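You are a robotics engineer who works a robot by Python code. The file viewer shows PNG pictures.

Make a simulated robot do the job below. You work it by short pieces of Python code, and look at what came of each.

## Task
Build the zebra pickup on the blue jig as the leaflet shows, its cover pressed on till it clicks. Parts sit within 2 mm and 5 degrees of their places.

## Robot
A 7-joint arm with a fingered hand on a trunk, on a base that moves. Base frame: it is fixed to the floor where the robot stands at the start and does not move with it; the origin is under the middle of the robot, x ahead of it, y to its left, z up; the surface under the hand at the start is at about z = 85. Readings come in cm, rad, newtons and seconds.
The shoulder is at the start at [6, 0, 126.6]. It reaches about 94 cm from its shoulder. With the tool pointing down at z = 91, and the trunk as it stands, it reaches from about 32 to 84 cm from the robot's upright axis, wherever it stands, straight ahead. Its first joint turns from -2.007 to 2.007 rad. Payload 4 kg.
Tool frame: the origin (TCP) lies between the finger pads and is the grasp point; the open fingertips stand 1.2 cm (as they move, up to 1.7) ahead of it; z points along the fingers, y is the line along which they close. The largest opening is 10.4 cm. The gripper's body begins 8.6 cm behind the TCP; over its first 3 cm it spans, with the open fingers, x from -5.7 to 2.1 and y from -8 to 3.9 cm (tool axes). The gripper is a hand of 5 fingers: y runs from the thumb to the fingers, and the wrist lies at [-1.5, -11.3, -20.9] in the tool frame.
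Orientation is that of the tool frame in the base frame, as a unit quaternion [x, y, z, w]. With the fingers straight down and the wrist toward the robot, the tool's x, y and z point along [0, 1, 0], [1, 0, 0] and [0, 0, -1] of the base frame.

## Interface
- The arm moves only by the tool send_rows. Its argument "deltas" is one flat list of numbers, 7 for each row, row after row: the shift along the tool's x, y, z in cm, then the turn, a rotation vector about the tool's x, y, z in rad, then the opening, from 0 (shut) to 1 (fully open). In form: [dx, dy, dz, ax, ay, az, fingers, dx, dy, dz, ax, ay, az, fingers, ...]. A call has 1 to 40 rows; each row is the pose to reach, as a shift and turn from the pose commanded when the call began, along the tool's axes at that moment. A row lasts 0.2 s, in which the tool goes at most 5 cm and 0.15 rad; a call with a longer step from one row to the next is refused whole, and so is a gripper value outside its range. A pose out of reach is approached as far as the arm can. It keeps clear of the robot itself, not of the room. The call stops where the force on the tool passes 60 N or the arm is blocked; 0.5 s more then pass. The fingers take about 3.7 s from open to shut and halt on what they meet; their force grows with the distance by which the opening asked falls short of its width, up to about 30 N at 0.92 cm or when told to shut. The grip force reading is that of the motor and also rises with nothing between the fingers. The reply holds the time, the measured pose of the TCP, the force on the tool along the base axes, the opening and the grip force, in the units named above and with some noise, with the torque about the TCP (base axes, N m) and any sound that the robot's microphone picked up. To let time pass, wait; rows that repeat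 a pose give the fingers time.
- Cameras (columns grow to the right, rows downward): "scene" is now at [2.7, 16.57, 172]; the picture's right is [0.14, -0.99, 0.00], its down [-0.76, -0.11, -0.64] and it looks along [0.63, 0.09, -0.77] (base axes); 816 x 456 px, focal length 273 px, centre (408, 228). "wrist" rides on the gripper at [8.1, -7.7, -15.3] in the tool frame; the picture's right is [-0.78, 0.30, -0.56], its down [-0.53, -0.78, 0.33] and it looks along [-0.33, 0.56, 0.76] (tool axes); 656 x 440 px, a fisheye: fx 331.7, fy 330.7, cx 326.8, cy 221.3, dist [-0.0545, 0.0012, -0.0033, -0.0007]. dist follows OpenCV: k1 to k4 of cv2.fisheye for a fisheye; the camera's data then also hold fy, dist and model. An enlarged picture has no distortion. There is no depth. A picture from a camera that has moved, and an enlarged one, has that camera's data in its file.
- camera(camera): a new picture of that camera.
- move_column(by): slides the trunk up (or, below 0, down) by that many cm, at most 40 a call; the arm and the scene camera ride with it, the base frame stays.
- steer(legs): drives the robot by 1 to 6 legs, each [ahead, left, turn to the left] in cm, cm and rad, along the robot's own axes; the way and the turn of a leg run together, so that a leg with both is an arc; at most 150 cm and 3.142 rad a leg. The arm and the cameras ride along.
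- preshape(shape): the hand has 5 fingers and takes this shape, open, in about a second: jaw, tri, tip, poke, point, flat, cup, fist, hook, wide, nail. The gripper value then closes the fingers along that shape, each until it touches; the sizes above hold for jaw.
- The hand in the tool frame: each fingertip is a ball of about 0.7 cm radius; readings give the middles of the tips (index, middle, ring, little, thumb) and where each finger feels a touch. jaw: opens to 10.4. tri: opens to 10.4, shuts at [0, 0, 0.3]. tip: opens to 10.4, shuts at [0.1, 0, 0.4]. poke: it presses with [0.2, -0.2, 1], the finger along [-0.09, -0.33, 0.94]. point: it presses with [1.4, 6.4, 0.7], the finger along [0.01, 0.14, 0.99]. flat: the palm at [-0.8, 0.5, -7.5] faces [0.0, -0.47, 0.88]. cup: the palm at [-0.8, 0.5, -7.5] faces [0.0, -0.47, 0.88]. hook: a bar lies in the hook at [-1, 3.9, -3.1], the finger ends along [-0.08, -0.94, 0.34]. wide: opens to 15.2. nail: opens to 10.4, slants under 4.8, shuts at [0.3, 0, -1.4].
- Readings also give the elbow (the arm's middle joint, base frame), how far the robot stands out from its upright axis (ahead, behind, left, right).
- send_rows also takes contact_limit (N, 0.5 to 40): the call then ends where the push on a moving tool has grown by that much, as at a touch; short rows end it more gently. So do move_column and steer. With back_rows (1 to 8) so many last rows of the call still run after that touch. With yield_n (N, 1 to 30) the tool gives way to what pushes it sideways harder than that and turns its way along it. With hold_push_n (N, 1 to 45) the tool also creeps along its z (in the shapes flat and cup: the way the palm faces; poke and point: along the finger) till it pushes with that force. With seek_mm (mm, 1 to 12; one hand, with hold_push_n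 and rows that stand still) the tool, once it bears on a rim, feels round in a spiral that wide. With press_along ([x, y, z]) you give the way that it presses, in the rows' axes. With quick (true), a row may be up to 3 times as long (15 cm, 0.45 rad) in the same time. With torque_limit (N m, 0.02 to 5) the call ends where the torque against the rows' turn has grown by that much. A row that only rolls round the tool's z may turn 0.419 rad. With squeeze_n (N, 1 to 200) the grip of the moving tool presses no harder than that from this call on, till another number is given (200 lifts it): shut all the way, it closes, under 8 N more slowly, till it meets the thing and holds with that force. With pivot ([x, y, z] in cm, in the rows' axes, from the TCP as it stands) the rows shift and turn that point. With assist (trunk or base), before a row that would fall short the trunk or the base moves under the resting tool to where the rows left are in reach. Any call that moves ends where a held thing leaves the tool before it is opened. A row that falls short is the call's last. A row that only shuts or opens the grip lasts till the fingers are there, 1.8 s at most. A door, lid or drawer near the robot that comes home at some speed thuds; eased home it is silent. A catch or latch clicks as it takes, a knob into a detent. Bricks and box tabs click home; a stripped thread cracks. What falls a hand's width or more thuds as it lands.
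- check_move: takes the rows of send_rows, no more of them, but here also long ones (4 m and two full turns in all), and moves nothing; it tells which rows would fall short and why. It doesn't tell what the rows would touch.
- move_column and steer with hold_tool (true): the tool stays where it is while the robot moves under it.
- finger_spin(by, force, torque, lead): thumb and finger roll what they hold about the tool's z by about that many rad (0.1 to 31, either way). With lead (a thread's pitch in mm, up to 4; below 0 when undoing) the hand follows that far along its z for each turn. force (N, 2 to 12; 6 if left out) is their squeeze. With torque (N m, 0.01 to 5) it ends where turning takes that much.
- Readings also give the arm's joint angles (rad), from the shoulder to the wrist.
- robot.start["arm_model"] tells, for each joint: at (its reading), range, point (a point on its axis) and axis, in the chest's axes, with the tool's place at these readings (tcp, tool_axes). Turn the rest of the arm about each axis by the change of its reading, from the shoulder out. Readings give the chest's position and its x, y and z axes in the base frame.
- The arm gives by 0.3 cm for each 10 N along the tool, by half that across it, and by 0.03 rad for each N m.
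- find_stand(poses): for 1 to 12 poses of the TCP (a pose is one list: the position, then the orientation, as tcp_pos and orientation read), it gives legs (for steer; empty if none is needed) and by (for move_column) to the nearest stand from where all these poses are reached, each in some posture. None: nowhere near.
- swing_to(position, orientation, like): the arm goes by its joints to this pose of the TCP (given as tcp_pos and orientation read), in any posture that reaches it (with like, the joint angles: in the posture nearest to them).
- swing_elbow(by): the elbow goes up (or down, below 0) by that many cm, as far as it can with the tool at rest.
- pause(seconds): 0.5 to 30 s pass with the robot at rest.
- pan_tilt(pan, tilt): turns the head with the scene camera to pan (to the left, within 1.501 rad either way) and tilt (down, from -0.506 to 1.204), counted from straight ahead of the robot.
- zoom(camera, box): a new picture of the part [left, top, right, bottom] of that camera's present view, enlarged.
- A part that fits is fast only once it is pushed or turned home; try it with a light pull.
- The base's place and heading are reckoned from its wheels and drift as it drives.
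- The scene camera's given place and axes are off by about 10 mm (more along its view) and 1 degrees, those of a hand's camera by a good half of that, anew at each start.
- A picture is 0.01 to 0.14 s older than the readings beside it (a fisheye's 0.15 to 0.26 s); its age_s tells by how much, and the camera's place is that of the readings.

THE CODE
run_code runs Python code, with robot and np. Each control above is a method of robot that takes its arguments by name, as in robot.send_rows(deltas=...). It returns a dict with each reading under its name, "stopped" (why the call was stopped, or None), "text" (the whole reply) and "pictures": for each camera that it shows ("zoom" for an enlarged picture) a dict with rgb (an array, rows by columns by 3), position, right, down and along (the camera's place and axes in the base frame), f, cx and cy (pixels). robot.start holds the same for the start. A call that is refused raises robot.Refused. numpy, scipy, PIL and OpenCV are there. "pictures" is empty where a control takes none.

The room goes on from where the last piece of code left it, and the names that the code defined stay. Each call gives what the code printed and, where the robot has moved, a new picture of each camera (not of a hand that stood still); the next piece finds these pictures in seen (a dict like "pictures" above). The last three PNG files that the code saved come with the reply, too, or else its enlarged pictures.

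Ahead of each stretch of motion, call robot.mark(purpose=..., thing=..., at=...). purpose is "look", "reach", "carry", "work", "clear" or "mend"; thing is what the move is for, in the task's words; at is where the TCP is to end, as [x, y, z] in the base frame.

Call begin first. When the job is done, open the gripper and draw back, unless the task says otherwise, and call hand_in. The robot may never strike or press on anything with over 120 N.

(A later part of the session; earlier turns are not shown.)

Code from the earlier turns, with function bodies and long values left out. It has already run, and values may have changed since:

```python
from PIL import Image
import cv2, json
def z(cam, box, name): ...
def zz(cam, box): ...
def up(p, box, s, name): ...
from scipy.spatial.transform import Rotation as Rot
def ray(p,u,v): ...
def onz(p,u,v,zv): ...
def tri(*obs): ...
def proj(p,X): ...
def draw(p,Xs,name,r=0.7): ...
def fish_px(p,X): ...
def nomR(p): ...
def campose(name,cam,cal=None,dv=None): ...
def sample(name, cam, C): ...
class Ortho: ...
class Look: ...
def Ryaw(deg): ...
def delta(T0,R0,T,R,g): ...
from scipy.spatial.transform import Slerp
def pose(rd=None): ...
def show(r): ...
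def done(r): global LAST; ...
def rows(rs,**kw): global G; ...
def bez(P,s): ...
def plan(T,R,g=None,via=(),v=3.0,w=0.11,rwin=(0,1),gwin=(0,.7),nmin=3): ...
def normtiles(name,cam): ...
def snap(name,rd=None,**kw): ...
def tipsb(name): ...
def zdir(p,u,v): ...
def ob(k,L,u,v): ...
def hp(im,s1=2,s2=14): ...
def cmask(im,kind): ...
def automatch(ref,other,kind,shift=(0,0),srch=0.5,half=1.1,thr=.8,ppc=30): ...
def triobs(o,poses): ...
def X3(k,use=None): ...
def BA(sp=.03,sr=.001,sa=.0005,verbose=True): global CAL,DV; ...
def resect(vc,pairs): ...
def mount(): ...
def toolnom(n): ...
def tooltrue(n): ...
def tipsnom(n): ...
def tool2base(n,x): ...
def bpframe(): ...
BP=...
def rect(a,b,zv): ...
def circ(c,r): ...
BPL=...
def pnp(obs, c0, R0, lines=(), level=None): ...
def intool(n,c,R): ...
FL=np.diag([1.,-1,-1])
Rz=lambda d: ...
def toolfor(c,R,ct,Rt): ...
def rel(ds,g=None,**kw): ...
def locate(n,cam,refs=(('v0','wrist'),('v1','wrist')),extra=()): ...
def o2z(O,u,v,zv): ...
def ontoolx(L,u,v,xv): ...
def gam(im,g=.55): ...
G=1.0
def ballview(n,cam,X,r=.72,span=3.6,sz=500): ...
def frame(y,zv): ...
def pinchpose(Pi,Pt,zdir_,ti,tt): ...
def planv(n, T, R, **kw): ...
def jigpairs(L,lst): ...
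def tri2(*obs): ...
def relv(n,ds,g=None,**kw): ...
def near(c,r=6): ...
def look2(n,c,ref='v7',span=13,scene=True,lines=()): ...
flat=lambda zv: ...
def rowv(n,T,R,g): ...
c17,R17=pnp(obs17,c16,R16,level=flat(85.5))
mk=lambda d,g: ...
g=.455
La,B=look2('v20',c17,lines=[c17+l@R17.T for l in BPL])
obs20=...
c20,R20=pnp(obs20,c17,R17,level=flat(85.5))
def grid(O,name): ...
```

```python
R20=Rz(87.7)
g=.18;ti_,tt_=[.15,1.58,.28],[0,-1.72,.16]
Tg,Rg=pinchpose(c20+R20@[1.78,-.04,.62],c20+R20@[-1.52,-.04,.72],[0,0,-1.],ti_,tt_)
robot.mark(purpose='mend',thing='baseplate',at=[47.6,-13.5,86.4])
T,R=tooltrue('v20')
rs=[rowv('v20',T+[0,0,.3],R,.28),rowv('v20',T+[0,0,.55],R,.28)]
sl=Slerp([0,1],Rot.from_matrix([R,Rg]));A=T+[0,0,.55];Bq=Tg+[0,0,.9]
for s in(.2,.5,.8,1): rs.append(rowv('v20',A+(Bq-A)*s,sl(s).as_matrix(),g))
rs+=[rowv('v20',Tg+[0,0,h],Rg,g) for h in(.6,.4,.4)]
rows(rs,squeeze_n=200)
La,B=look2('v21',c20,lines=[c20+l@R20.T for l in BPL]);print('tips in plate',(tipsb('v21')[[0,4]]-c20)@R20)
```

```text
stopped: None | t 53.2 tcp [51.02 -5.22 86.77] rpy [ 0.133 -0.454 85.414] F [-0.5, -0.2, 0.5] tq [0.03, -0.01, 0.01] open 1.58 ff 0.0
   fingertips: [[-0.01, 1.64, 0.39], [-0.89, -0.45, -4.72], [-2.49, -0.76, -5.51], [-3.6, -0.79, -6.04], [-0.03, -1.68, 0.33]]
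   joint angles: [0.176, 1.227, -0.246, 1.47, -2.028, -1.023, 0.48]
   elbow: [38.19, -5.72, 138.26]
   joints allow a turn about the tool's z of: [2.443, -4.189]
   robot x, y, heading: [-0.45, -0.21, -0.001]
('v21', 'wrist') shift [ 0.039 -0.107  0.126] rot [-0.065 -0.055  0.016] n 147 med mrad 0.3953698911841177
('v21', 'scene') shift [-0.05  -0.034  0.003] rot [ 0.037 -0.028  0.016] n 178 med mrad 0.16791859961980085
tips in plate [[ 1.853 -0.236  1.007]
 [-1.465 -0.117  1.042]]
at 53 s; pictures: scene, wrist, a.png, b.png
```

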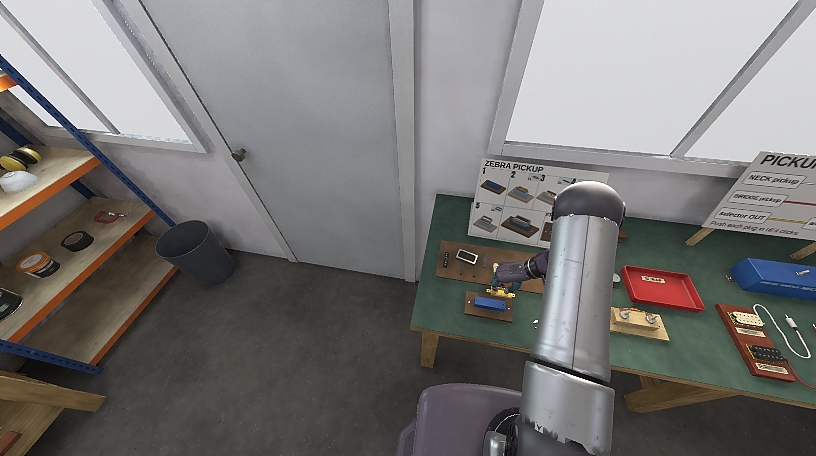

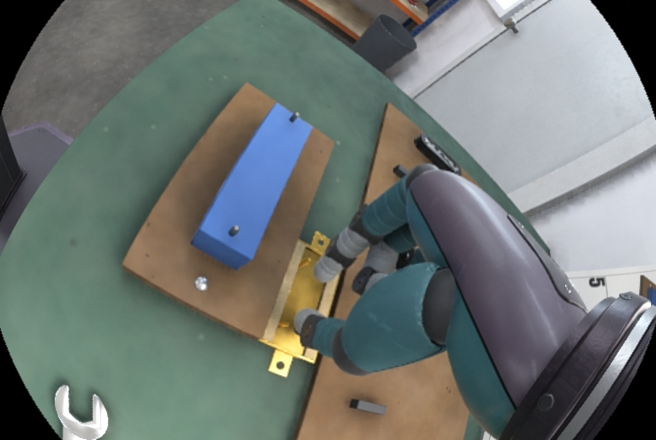

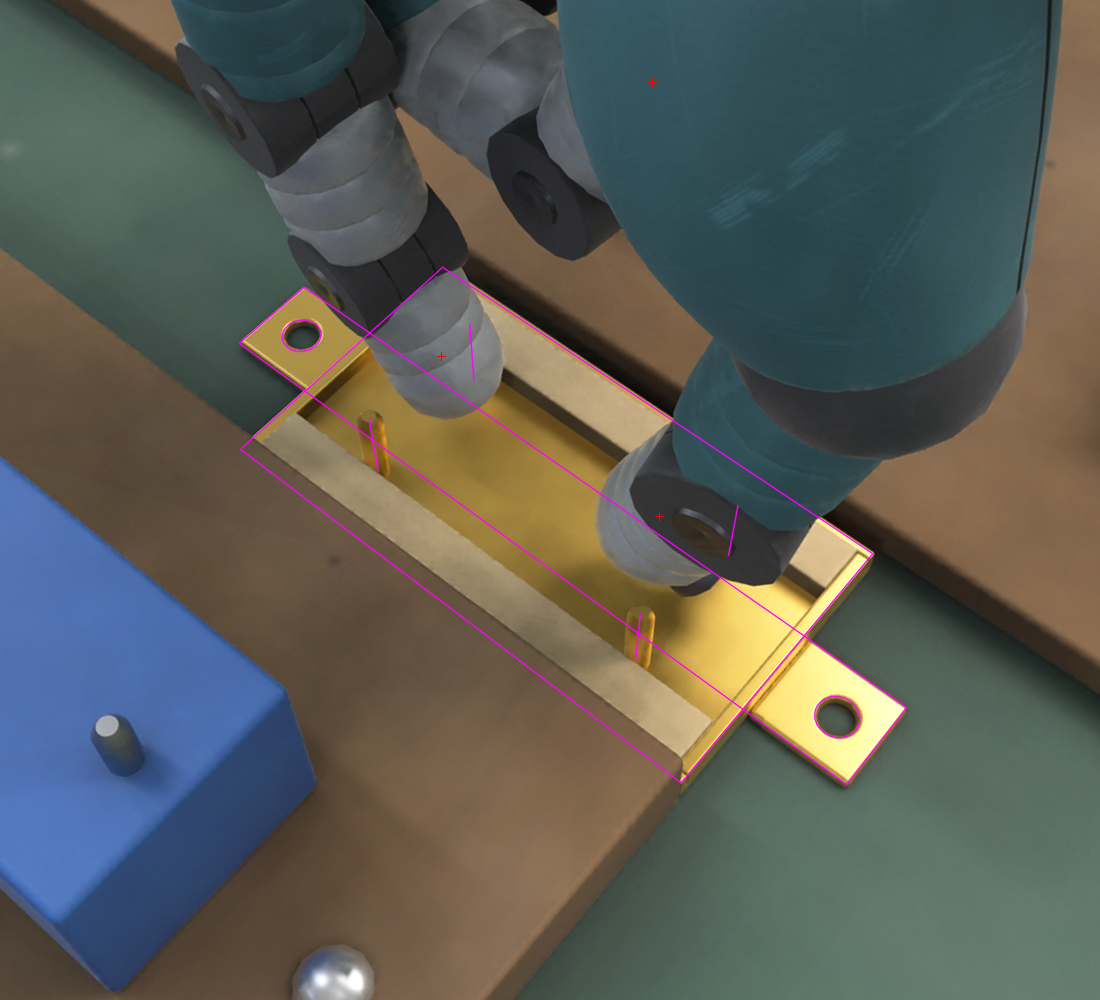

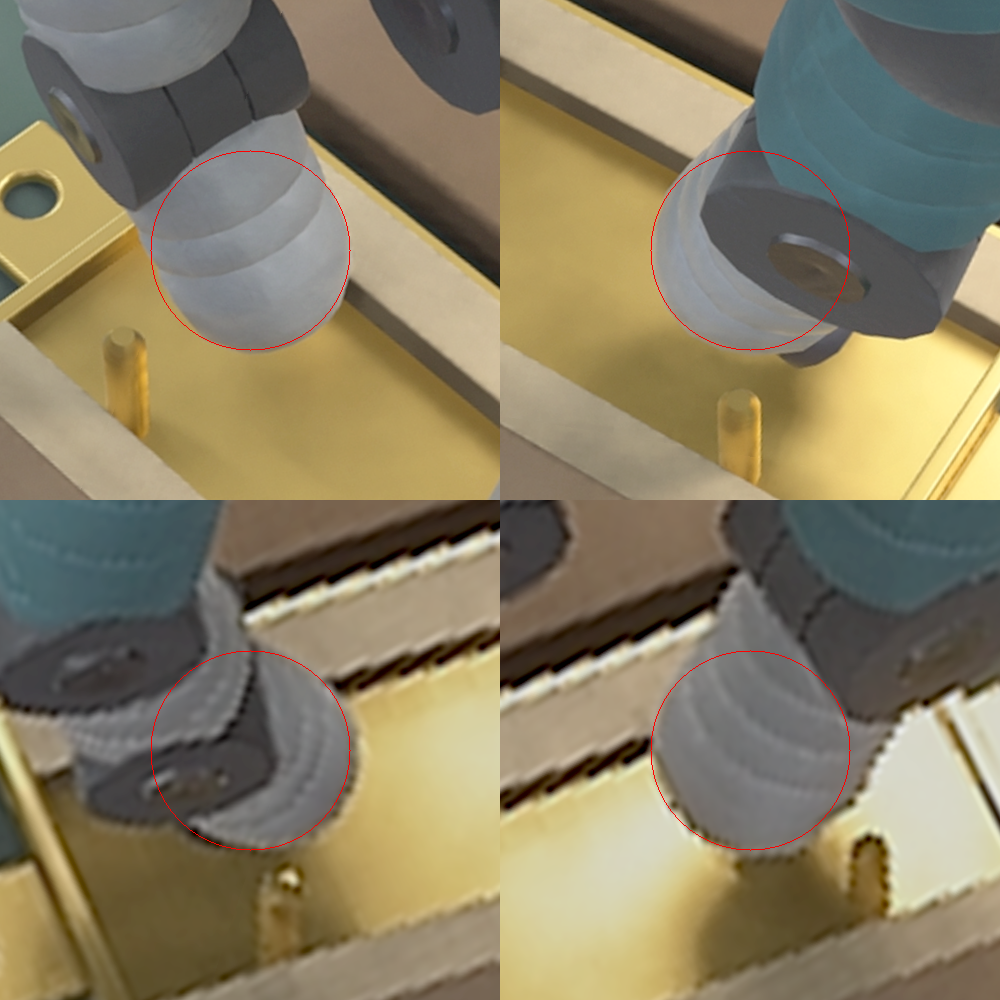

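```python
R=tooltrue('v21')[1];g0=G
mk=lambda d,g:list(R.T@R20@np.array(d,float))+[0,0,0,g]
rows([mk([-.05,0.03,-.2],g0),mk([-.15,0.03,-.32],g0)]+[mk([-s,0,-.32],g0) for s in np.linspace(.6,7.4,15)],contact_limit=6)
cc=c20+R20@[-7.1,-.15,0]
La,B=look2('v22',cc,lines=[cc+l@R20.T for l in BPL]);print('tips in plate',(tipsb('v22')[[0,4]]-cc)@R20)
```

```text
stopped: None | t 57.0 tcp [ 50.58 -12.51  86.46] rpy [ 0.137 -0.568 85.414] F [1.0, 0.3, 0.0] tq [-0.01, 0.01, 0.0] open 1.73 ff 0.1
   fingertips: [[-0.01, 1.64, 0.39], [-0.89, -0.45, -4.72], [-2.49, -0.76, -5.51], [-3.6, -0.79, -6.04], [-0.03, -1.68, 0.33]]
   touch: [-, -, -, -, [0.08, -1.83, 0.2]]
   joint angles: [0.295, 1.283, -0.298, 1.351, -2.096, -1.131, 0.461]
   elbow: [38.02, -9.76, 136.45]
   joints allow a turn about the tool's z of: [5.411, -4.189]
   robot x, y, heading: [-0.45, -0.21, -0.001]
('v22', 'wrist') shift [ 0.023  0.104 -0.03 ] rot [-0.095 -0.118 -0.006] n 96 med mrad 0.35309118079657775
('v22', 'scene') shift [0.009 0.015 0.013] rot [0.015 0.004 0.002] n 174 med mrad 0.1540520505818969
tips in plate [[ 1.585 -0.093  0.535]
 [-1.733  0.019  0.568]]
at 57 s; pictures: scene, wrist, a.png, b.png
```

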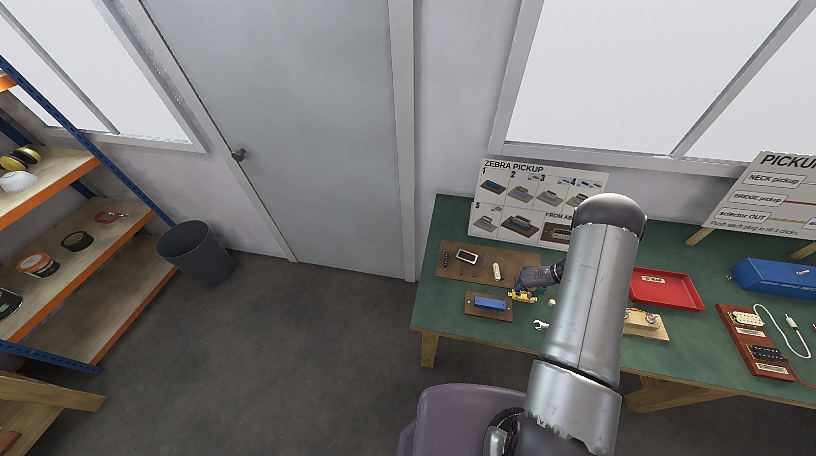

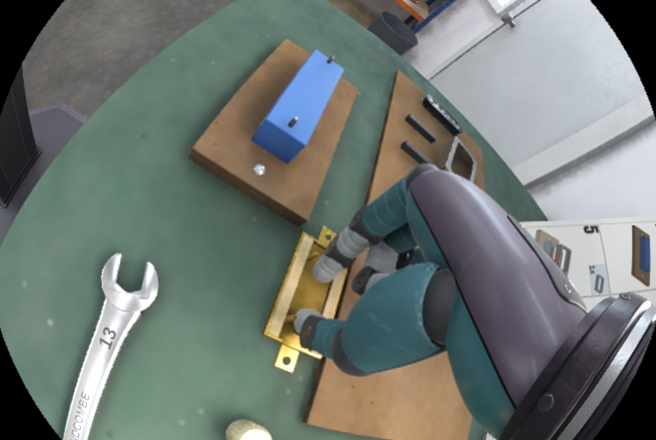

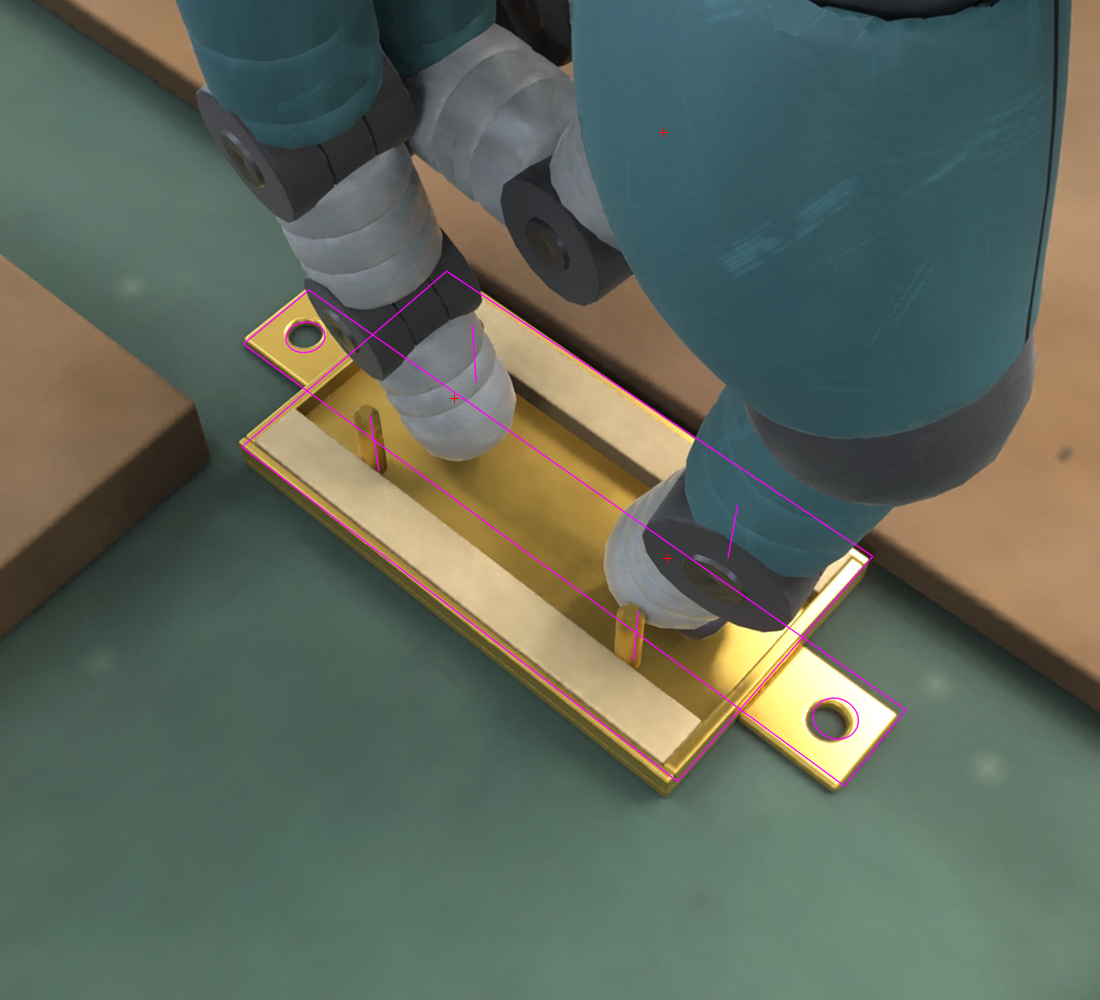

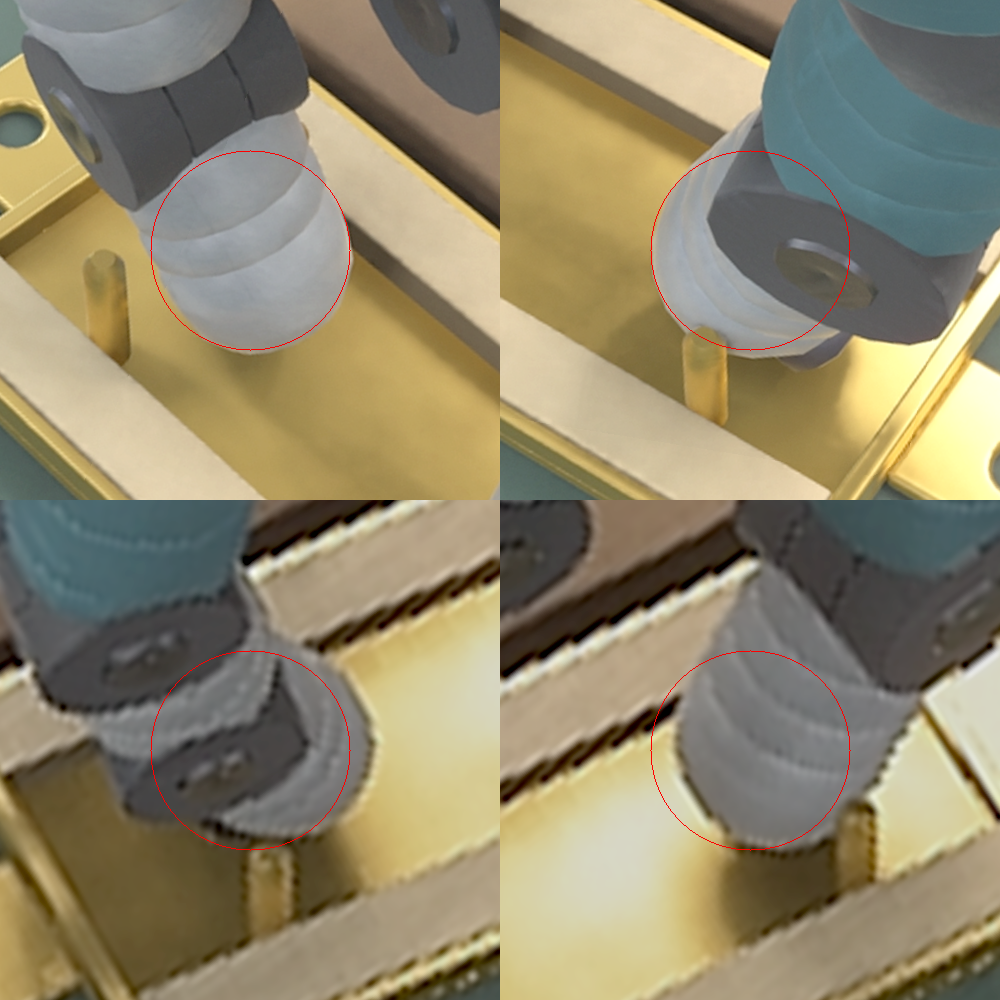

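```python
relv('v22',[[-.1,-.35,0],[-.3,-.8,0],[-.6,-1.2,0],[-1.0,-1.42,0],[-1.45,-1.5,0],[-1.9,-1.5,0],[-2.35,-1.5,0],[-2.8,-1.5,0],[-3.1,-1.5,0],[-3.2,-1.5,0]],contact_limit=6)
cc=np.array([47.6,-13.85,85.5])
robot.mark(purpose='mend',thing='baseplate',at=[47.6,-13.85,84.4])
T0,R0=pose()
hi=T0+[0,0,2.6]
rs=plan(hi,Ryaw(-4),g=.45,via=[hi,hi,hi],w=.14,rwin=(.22,1),gwin=(.35,1));print(len(rs),np.round(rs[:7],2))
rows(rs)
snap('v23',scene=False);locate('v23','wrist',refs=(('v0','wrist'),('v22','wrist')))
La=Look('v23','wrist',cc,12,1100,1000).save('a.png',lines=[cc+l@R20.T for l in BPL])
```

```text
stopped: None | t 59.6 tcp [ 47.35 -14.09  86.57] rpy [ 0.018 -0.458 85.414] F [-0.2, -0.8, -0.1] tq [0.02, 0.0, 0.0] open 1.73 ff 0.0
   fingertips: [[-0.01, 1.64, 0.39], [-0.89, -0.45, -4.72], [-2.49, -0.76, -5.51], [-3.6, -0.79, -6.04], [-0.03, -1.68, 0.33]]
   touch: [-, -, -, -, [0.01, -1.91, 0.34]]
   joint angles: [0.33, 1.253, -0.314, 1.443, -2.093, -1.119, 0.37]
   elbow: [37.55, -10.81, 137.28]
   joints allow a turn about the tool's z of: [2.618, -4.014]
   robot x, y, heading: [-0.45, -0.21, -0.001]
22 [[ 0.    0.   -0.06  0.   -0.    0.    0.18]
 [ 0.    0.   -0.23  0.   -0.    0.    0.18]
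 [ 0.    0.   -0.49  0.   -0.    0.    0.18]
 [ 0.    0.01 -0.79  0.   -0.    0.    0.18]
 [ 0.    0.01 -1.12  0.   -0.    0.    0.18]
 [ 0.    0.01 -1.44  0.   -0.    0.02  0.18]
 [ 0.    0.01 -1.73  0.   -0.    0.07  0.18]]
stopped: None | t 64.5 tcp [ 47.33 -14.02  89.15] rpy [ 0.156  0.168 -4.296] F [0.6, -0.4, -0.1] tq [0.05, -0.02, 0.01] open 4.57 ff 0.1
   fingertips: [[0.03, 3.07, 0.35], [-0.89, -0.45, -4.72], [-2.49, -0.76, -5.51], [-3.6, -0.79, -6.04], [0.03, -3.07, 0.39]]
   joint angles: [0.288, 1.033, -0.183, 2.023, -0.548, -0.625, 0.309]
   elbow: [34.71, -8.56, 145.0]
   joints allow a turn about the tool's z of: [4.014, -5.585]
   robot x, y, heading: [-0.45, -0.21, -0.001]
('v23', 'wrist') shift [-0.275 -0.046 -0.022] rot [ 0.012 -0.18   0.462] n 87 med mrad 0.5944892925582489
at 65 s; pictures: scene, wrist, a.png
```

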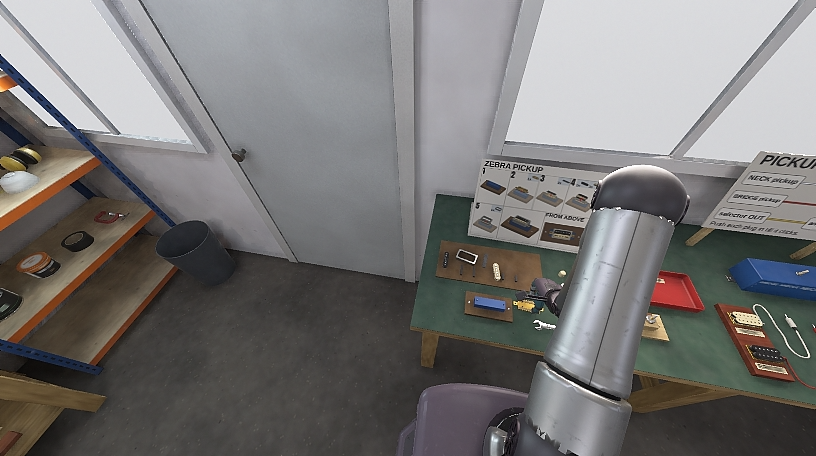

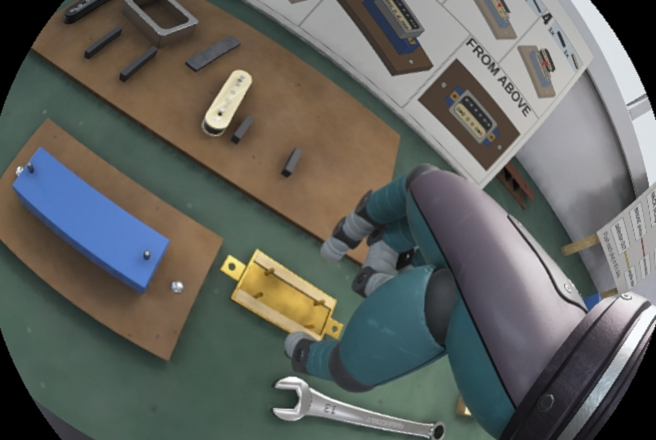

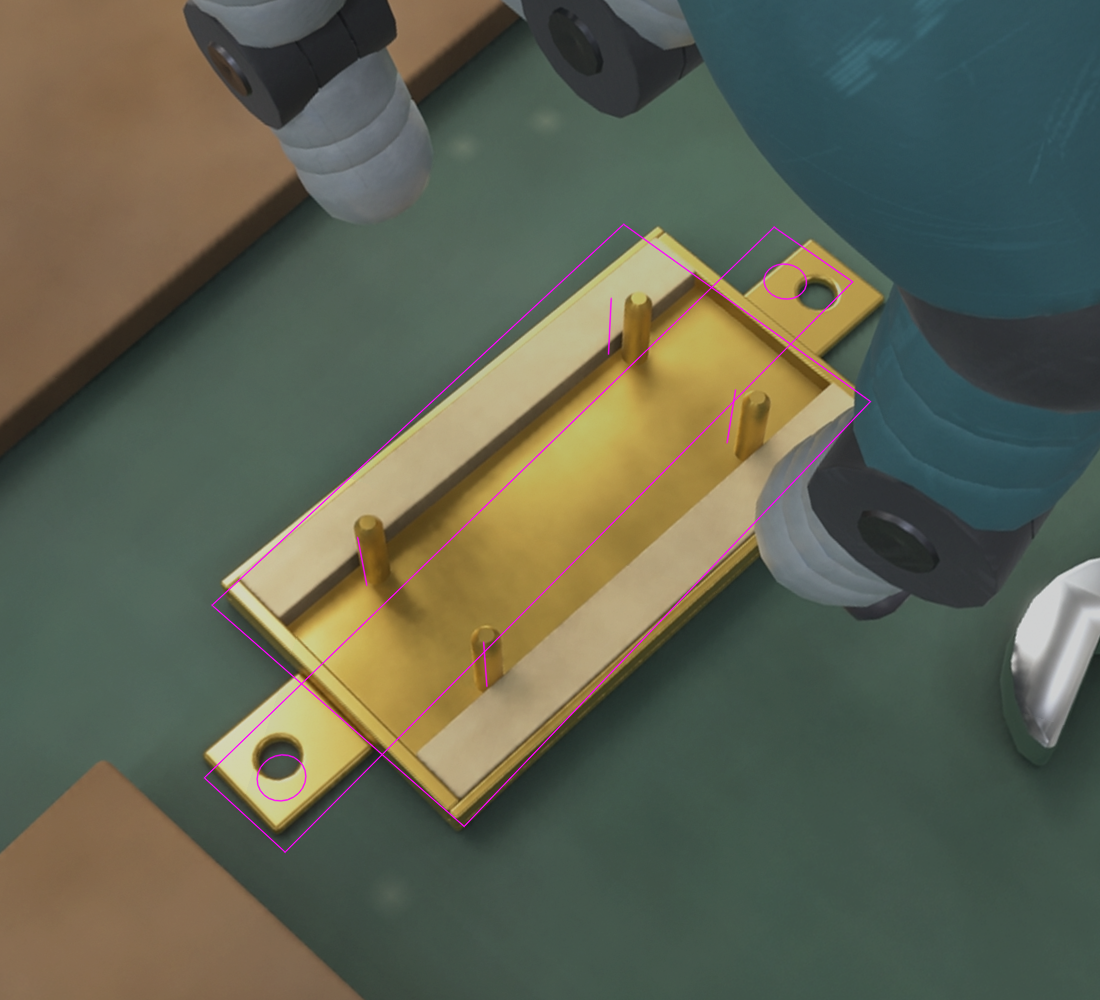

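```python
obs23=[(La,BP[k],uv) for k,uv in [('hf',(278,756)),('hn',(818,293)),('cfl',(454,818)),('cfr',(222,584)),('cnr',(658,227)),('efr',(204,755)),('efl',(278,829)),('enl',(884,296)),('enr',(809,240)),('pfl',(486,634)),('pfr',(368,522)),('pnl',(758,397)),('pnr',(639,299))]]
c23,R23=pnp(obs23,cc,R20,level=flat(85.5));print(c23,R23)
yawof=lambda R:np.degrees(np.arctan2(R[1,0],R[0,0]))
R23=Rz(yawof(R23));Rg=R23@FL
Tg=np.array([c23[0],c23[1],84.45])-Rg@[.1,-.03,0]
robot.mark(purpose='reach',thing='baseplate',at=Tg.round(2).tolist())
done(robot.preshape(shape='nail'));G=1.0
T,R=tooltrue('v23');g=.44
rs=[rowv('v23',T+(Tg+[0,0,.55]-T)*np.array([min(1,2*s),min(1,2*s),s]),Rg,g) for s in(.1,.3,.55,.78,.93,1,1)]
rows(rs)
La,B=look2('v24',c23,ref='v23',lines=[c23+l@R23.T for l in BPL]);print('tips in plate',(tipsb('v24')[[0,4]]-c23)@R23)
```

```text
pnp res [ 1.   1.3 -1.1 -0.1  1.7 -1.1 -0.  -1.9  0.2  0.1 -1.2 -2.5 -0.8  2.2  0.8  1.   0.6 -1.9  0.2  0.5  0.7  0.9 -1.6  0.7 -0.5  0.6  0.1  0.2  1.1] sd [0.01  0.011 0.026] [0.177 0.228 0.092]
[ 47.487 -13.974  85.503] [[ 0.107 -0.994  0.004]
 [ 0.994  0.107 -0.001]
 [ 0.001  0.004  1.   ]]
stopped: None | t 65.4 tcp [ 47.34 -14.    89.16] rpy [ 0.156  0.168 -4.296] F [-1.2, 0.6, 0.2] tq [-0.01, -0.01, -0.02] open 9.66 ff 0.1
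   fingertips: [[-0.01, 5.64, 0.27], [-0.89, -0.45, -4.72], [-2.49, -0.76, -5.51], [-3.6, -0.79, -6.04], [-0.04, -5.88, 0.22]]
   joint angles: [0.286, 1.033, -0.183, 2.023, -0.548, -0.625, 0.309]
   elbow: [34.71, -8.56, 145.0]
   robot x, y, heading: [-0.45, -0.21, -0.001]
stopped: None | t 67.2 tcp [ 47.35 -13.75  84.93] rpy [ 0.171 -0.153 -6.324] F [-1.1, -0.4, 0.4] tq [0.02, 0.0, 0.01] open 4.51 ff 0.0
   fingertips: [[0.1, 3.01, -1.36], [-0.79, -0.45, -4.81], [-2.49, -0.76, -5.51], [-3.74, -0.81, -6.15], [0.01, -2.99, -1.48]]
   joint angles: [0.26, 1.168, -0.187, 1.963, -0.44, -0.695, 0.276]
   elbow: [37.09, -8.37, 140.59]
   joints allow a turn about the tool's z of: [1.047, -5.585]
   robot x, y, heading: [-0.45, -0.21, -0.001]
('v24', 'wrist') shift [0.042 0.021 0.036] rot [-0.006  0.076  0.039] n 78 med mrad 0.3166295427812786
('v24', 'scene') shift [ 0.039 -0.096  0.095] rot [0.071 0.039 0.021] n 166 med mrad 0.20125747863606716
tips in plate [[ 0.22  -3.023  0.841]
 [ 0.138  2.978  0.941]]
at 67 s; pictures: scene, wrist, a.png, b.png
```

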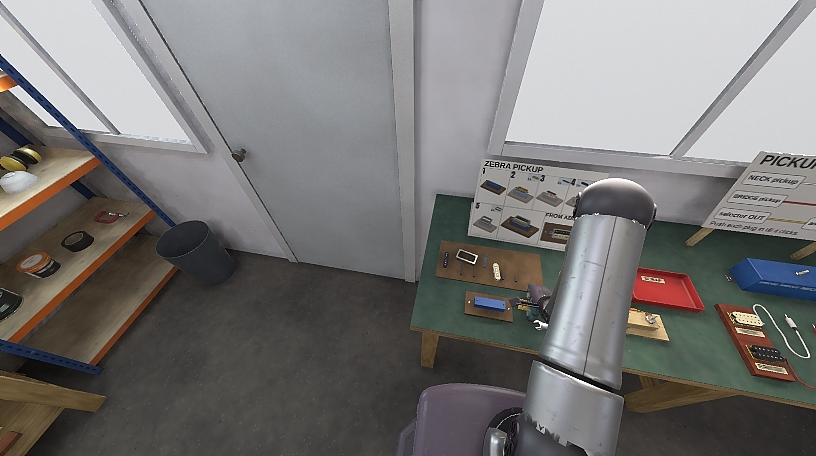

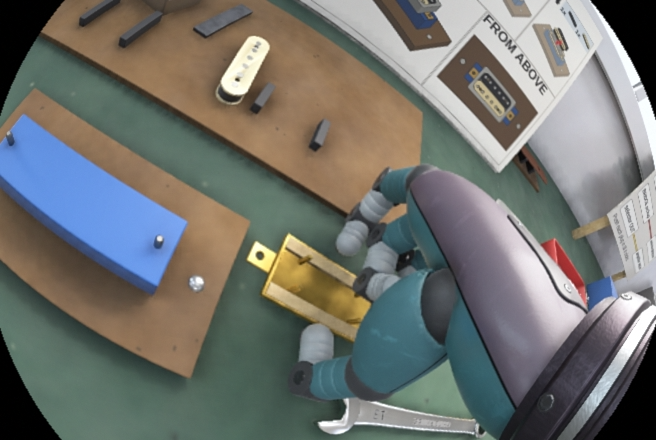

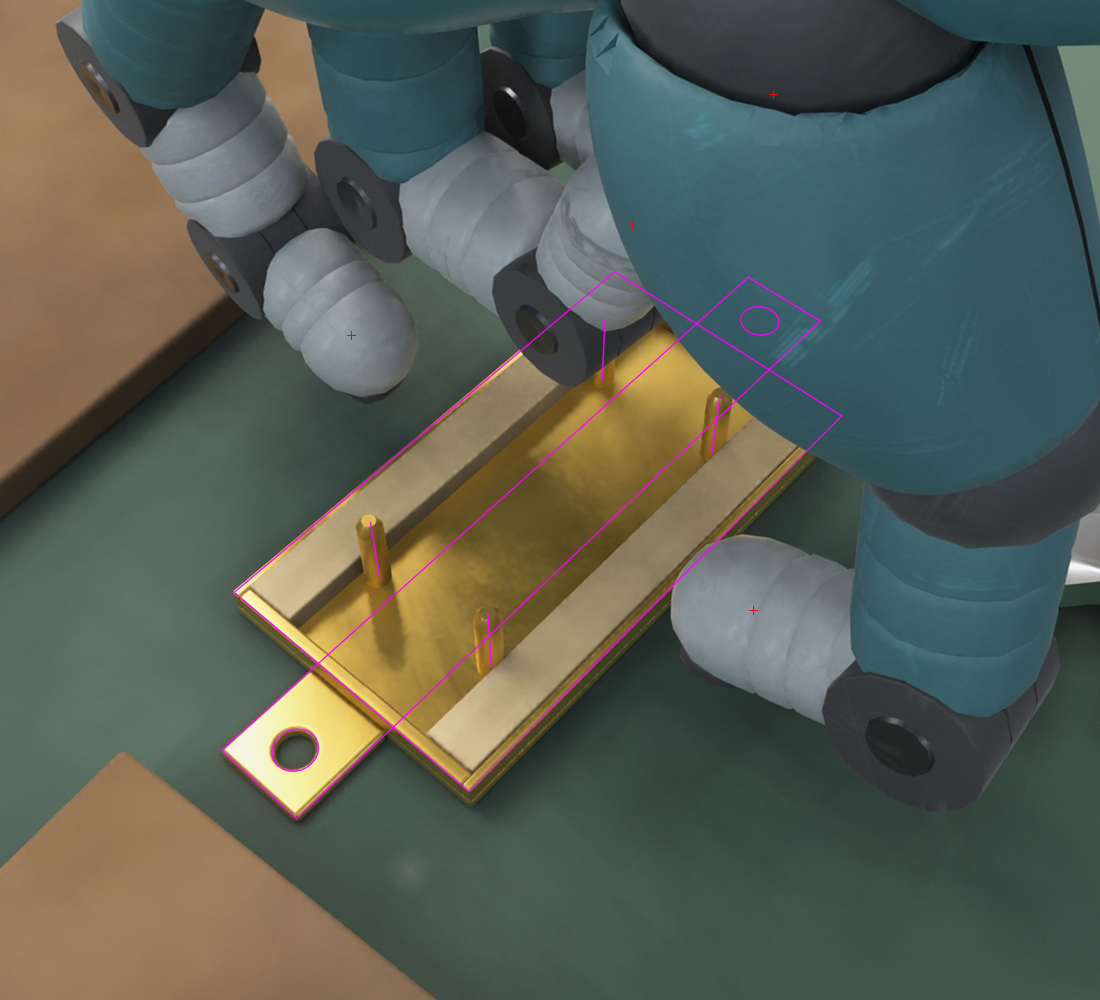

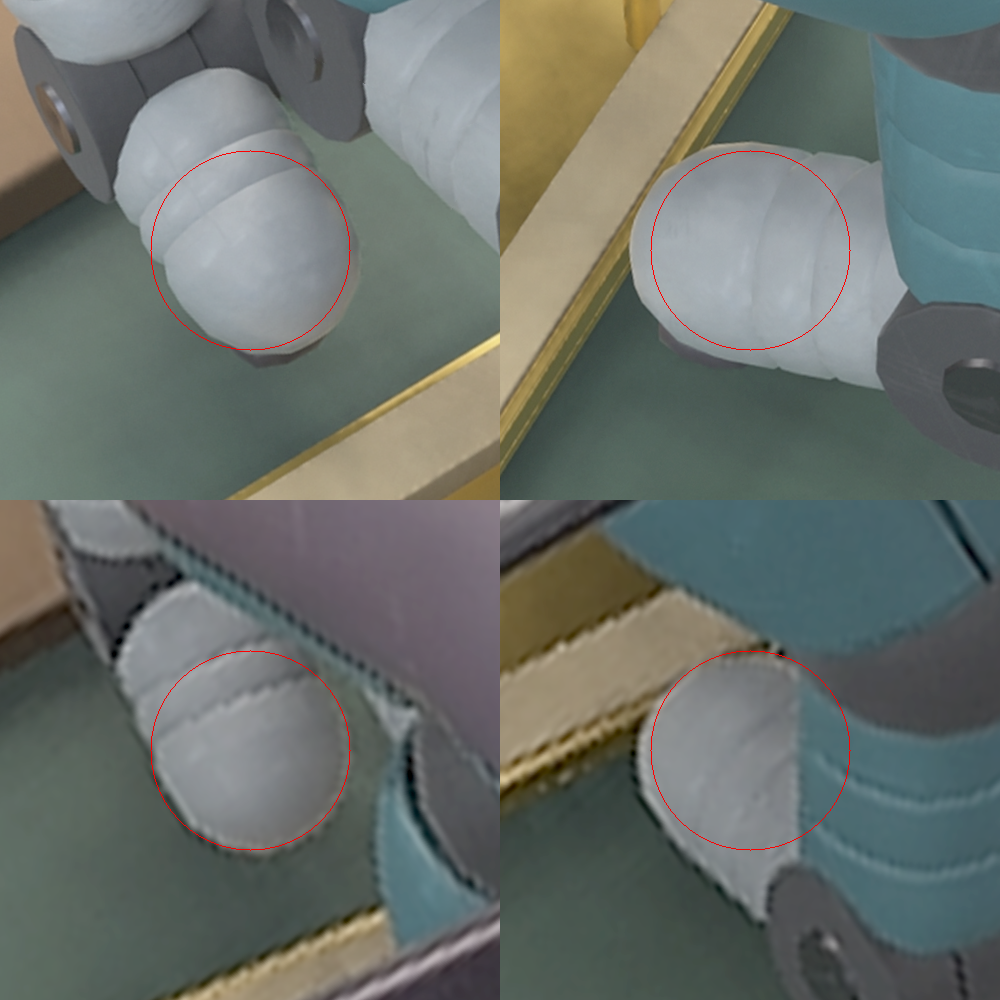

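```python
g0=G
rows([[-.15,0,.2,0,0,0,g0],[-.22,0,.3,0,0,0,g0],[-.22,0,.3,0,0,0,g0],[-.22,0,.3,0,0,0,g0]],hold_push_n=3);
```

```text
stopped: None | t 68.2 tcp [ 47.43 -14.07  84.31] rpy [ 0.171 -0.153 -6.324] F [-0.9, -0.1, 2.2] tq [0.0, 0.05, -0.02] open 4.51 ff 0.0
   mean force: [-0.1, 0.02, 0.52]
   fingertips: [[0.1, 3.01, -1.36], [-0.79, -0.45, -4.81], [-2.49, -0.76, -5.51], [-3.74, -0.81, -6.15], [0.01, -2.99, -1.48]]
   touch: [-, -, -, -, [-0.21, -2.51, -0.67]]
   joint angles: [0.265, 1.187, -0.187, 1.95, -0.442, -0.698, 0.274]
   elbow: [37.24, -8.4, 139.89]
   joints allow a turn about the tool's z of: [1.047, -5.585]
   robot x, y, heading: [-0.45, -0.21, -0.001]
at 68 s; pictures: scene, wrist
```

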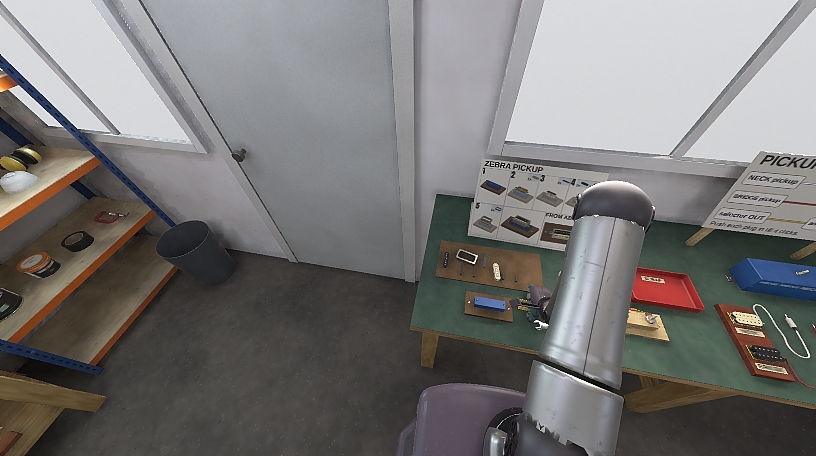

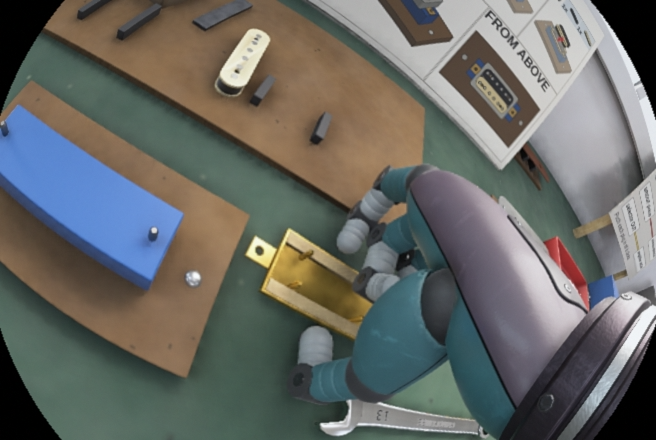

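```python
rows([[0,0,0.02,.006,0,0,g0],[0,0,0.02,.006,0,0,g0],[0,0,0.02,.006,0,0,0],[0,0,0.02,.006,0,0,0]],hold_push_n=3.5,squeeze_n=5)
La,B=look2('v25',c23,ref='v23',lines=[c23+l@R23.T for l in BPL]);print('tips in plate',(tipsb('v25')[[0,4]]-c23)@R23)
```

```text
stopped: None | t 70.2 tcp [ 47.3  -14.01  84.28] rpy [ 0.068  0.247 -6.324] F [-0.6, 0.3, 4.5] tq [0.02, 0.0, 0.0] open 3.25 ff 4.9
   mean force: [0.16, -0.16, 3.26]
   fingertips: [[0.21, 2.29, -1.43], [-0.81, -0.4, -5.43], [-2.42, -0.64, -6.12], [-3.64, -0.82, -6.68], [0.24, -2.52, -1.5]]
   touch: [[0.03, 1.78, -0.92], -, -, -, [-0.03, -1.87, -0.9]]
   joint angles: [0.264, 1.185, -0.187, 1.946, -0.442, -0.682, 0.278]
   elbow: [37.4, -8.21, 139.94]
   joints allow a turn about the tool's z of: [1.047, -5.585]
   robot x, y, heading: [-0.45, -0.21, -0.001]
('v25', 'wrist') shift [ 0.048 -0.024 -0.119] rot [ 0.019 -0.083  0.005] n 79 med mrad 0.2832975991152373
('v25', 'scene') shift [ 0.02  -0.056  0.044] rot [0.046 0.015 0.022] n 170 med mrad 0.1959463773422302
tips in plate [[ 0.073 -2.279  0.202]
 [ 0.117  2.53   0.301]]
at 70 s; pictures: scene, wrist, a.png, b.png
```

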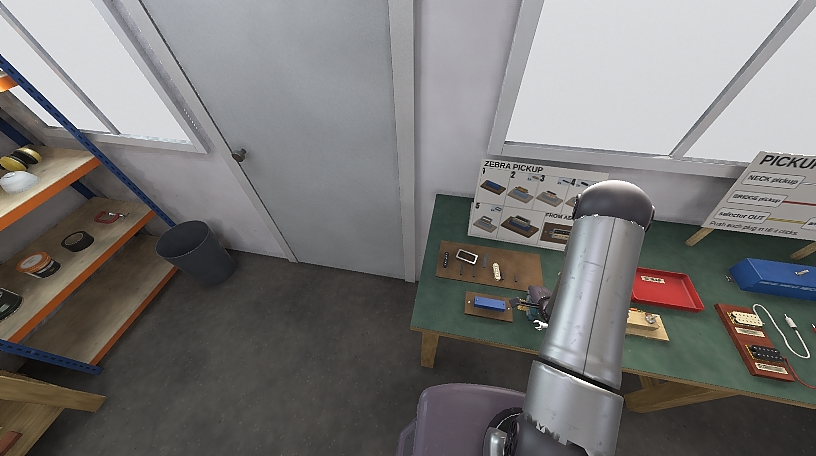

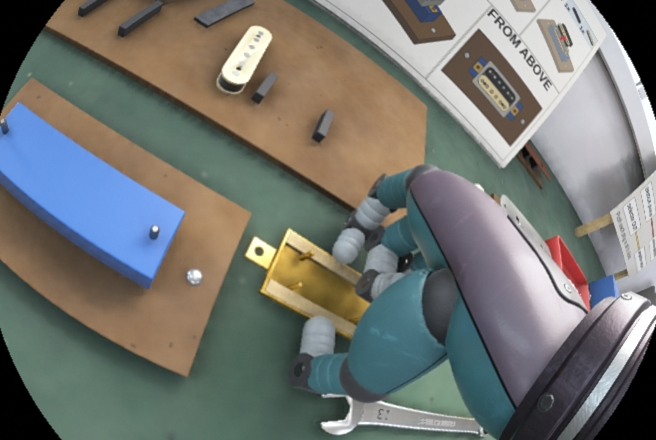

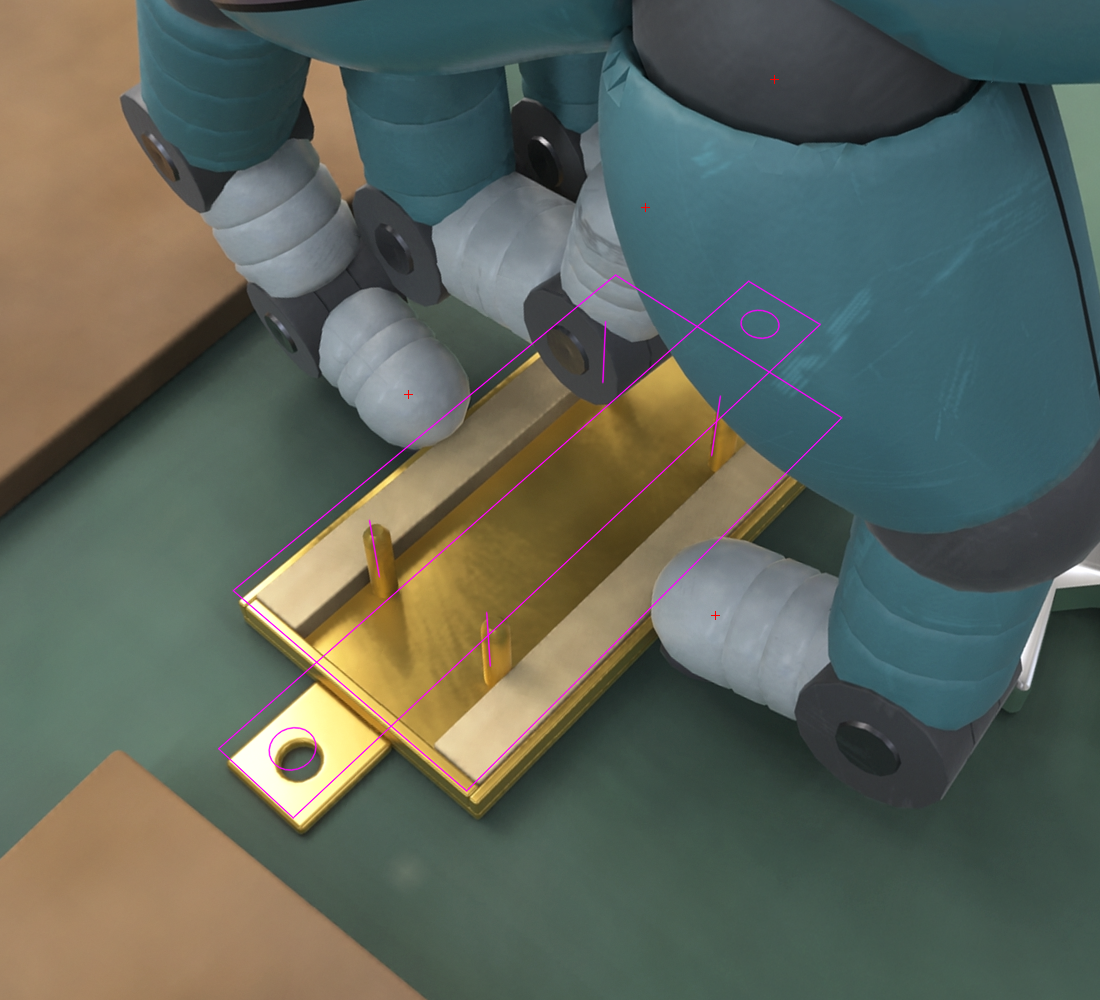

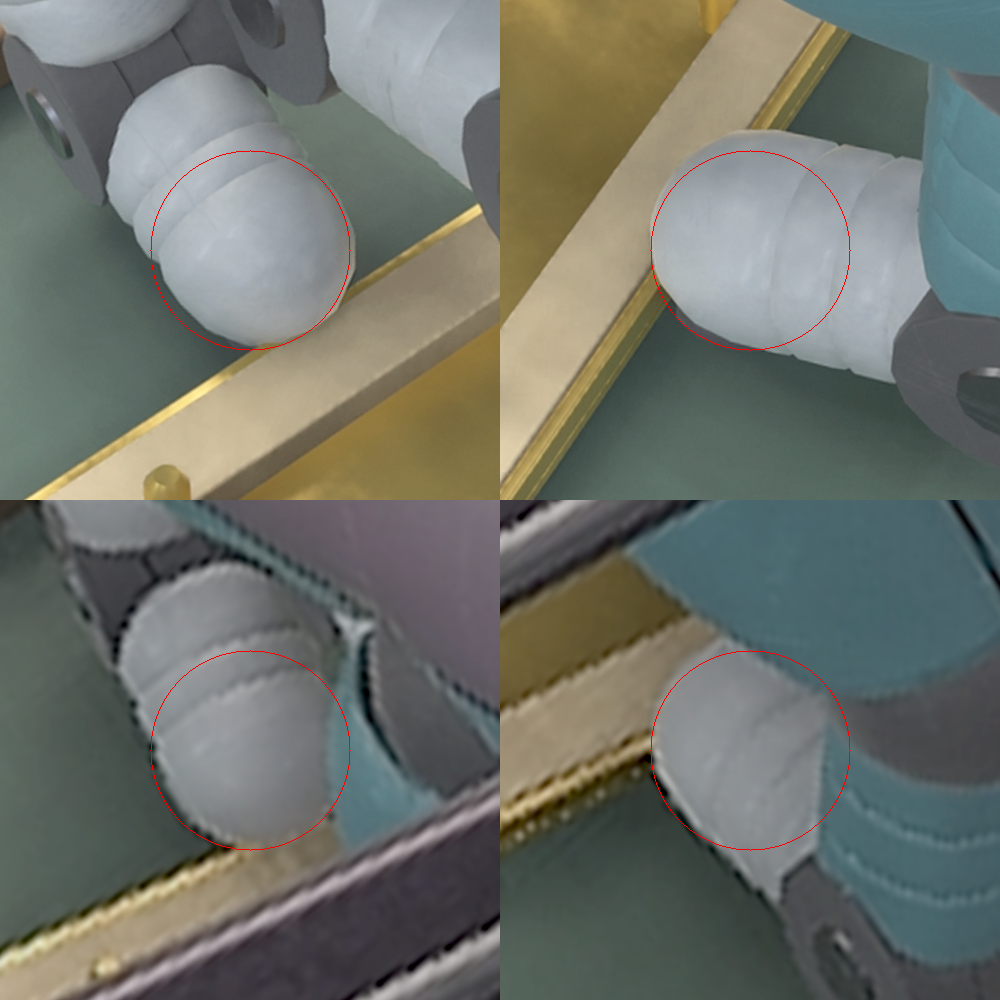

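```python
robot.mark(purpose='carry',thing='baseplate',at=[45.2,-1.0,87.8])
rows([[0,0,-.8,0,0,0,0],[0,0,-1.5,0,0,0,0],[0,0,-1.8,0,0,0,0]])
def inhand(n,span=9,w=1000,h=900,c=(1.2,0,-1.2)):
    T,R=tooltrue(n);return Look(n,'wrist',T+R@np.array(c),span,w,h,upv=-R[:,2])
snap('v26',scene=False)
A=inhand('v25');Bq=inhand('v26').save('a.png')
Image.fromarray(np.dstack([A.rgb[...,1],Bq.rgb[...,1],Bq.rgb[...,1]])).save('b.png')
```

```text
stopped: None | t 71.4 tcp [ 47.24 -14.04  86.07] rpy [ 0.068  0.247 -6.324] F [-0.1, -0.1, -1.5] tq [-0.02, 0.04, 0.01] open 3.15 ff 5.2
   fingertips: [[0.2, 2.18, -1.44], [-0.84, -0.32, -5.69], [-2.43, -0.5, -6.46], [-3.67, -0.55, -6.95], [0.24, -2.52, -1.5]]
   touch: [[-0.12, 1.79, -0.77], -, -, -, [-0.18, -1.93, -0.71]]
   joint angles: [0.267, 1.129, -0.187, 1.979, -0.459, -0.663, 0.284]
   elbow: [36.36, -8.31, 141.64]
   joints allow a turn about the tool's z of: [3.84, -5.585]
   robot x, y, heading: [-0.45, -0.21, -0.001]
at 71 s; pictures: scene, wrist, a.png, b.png
```

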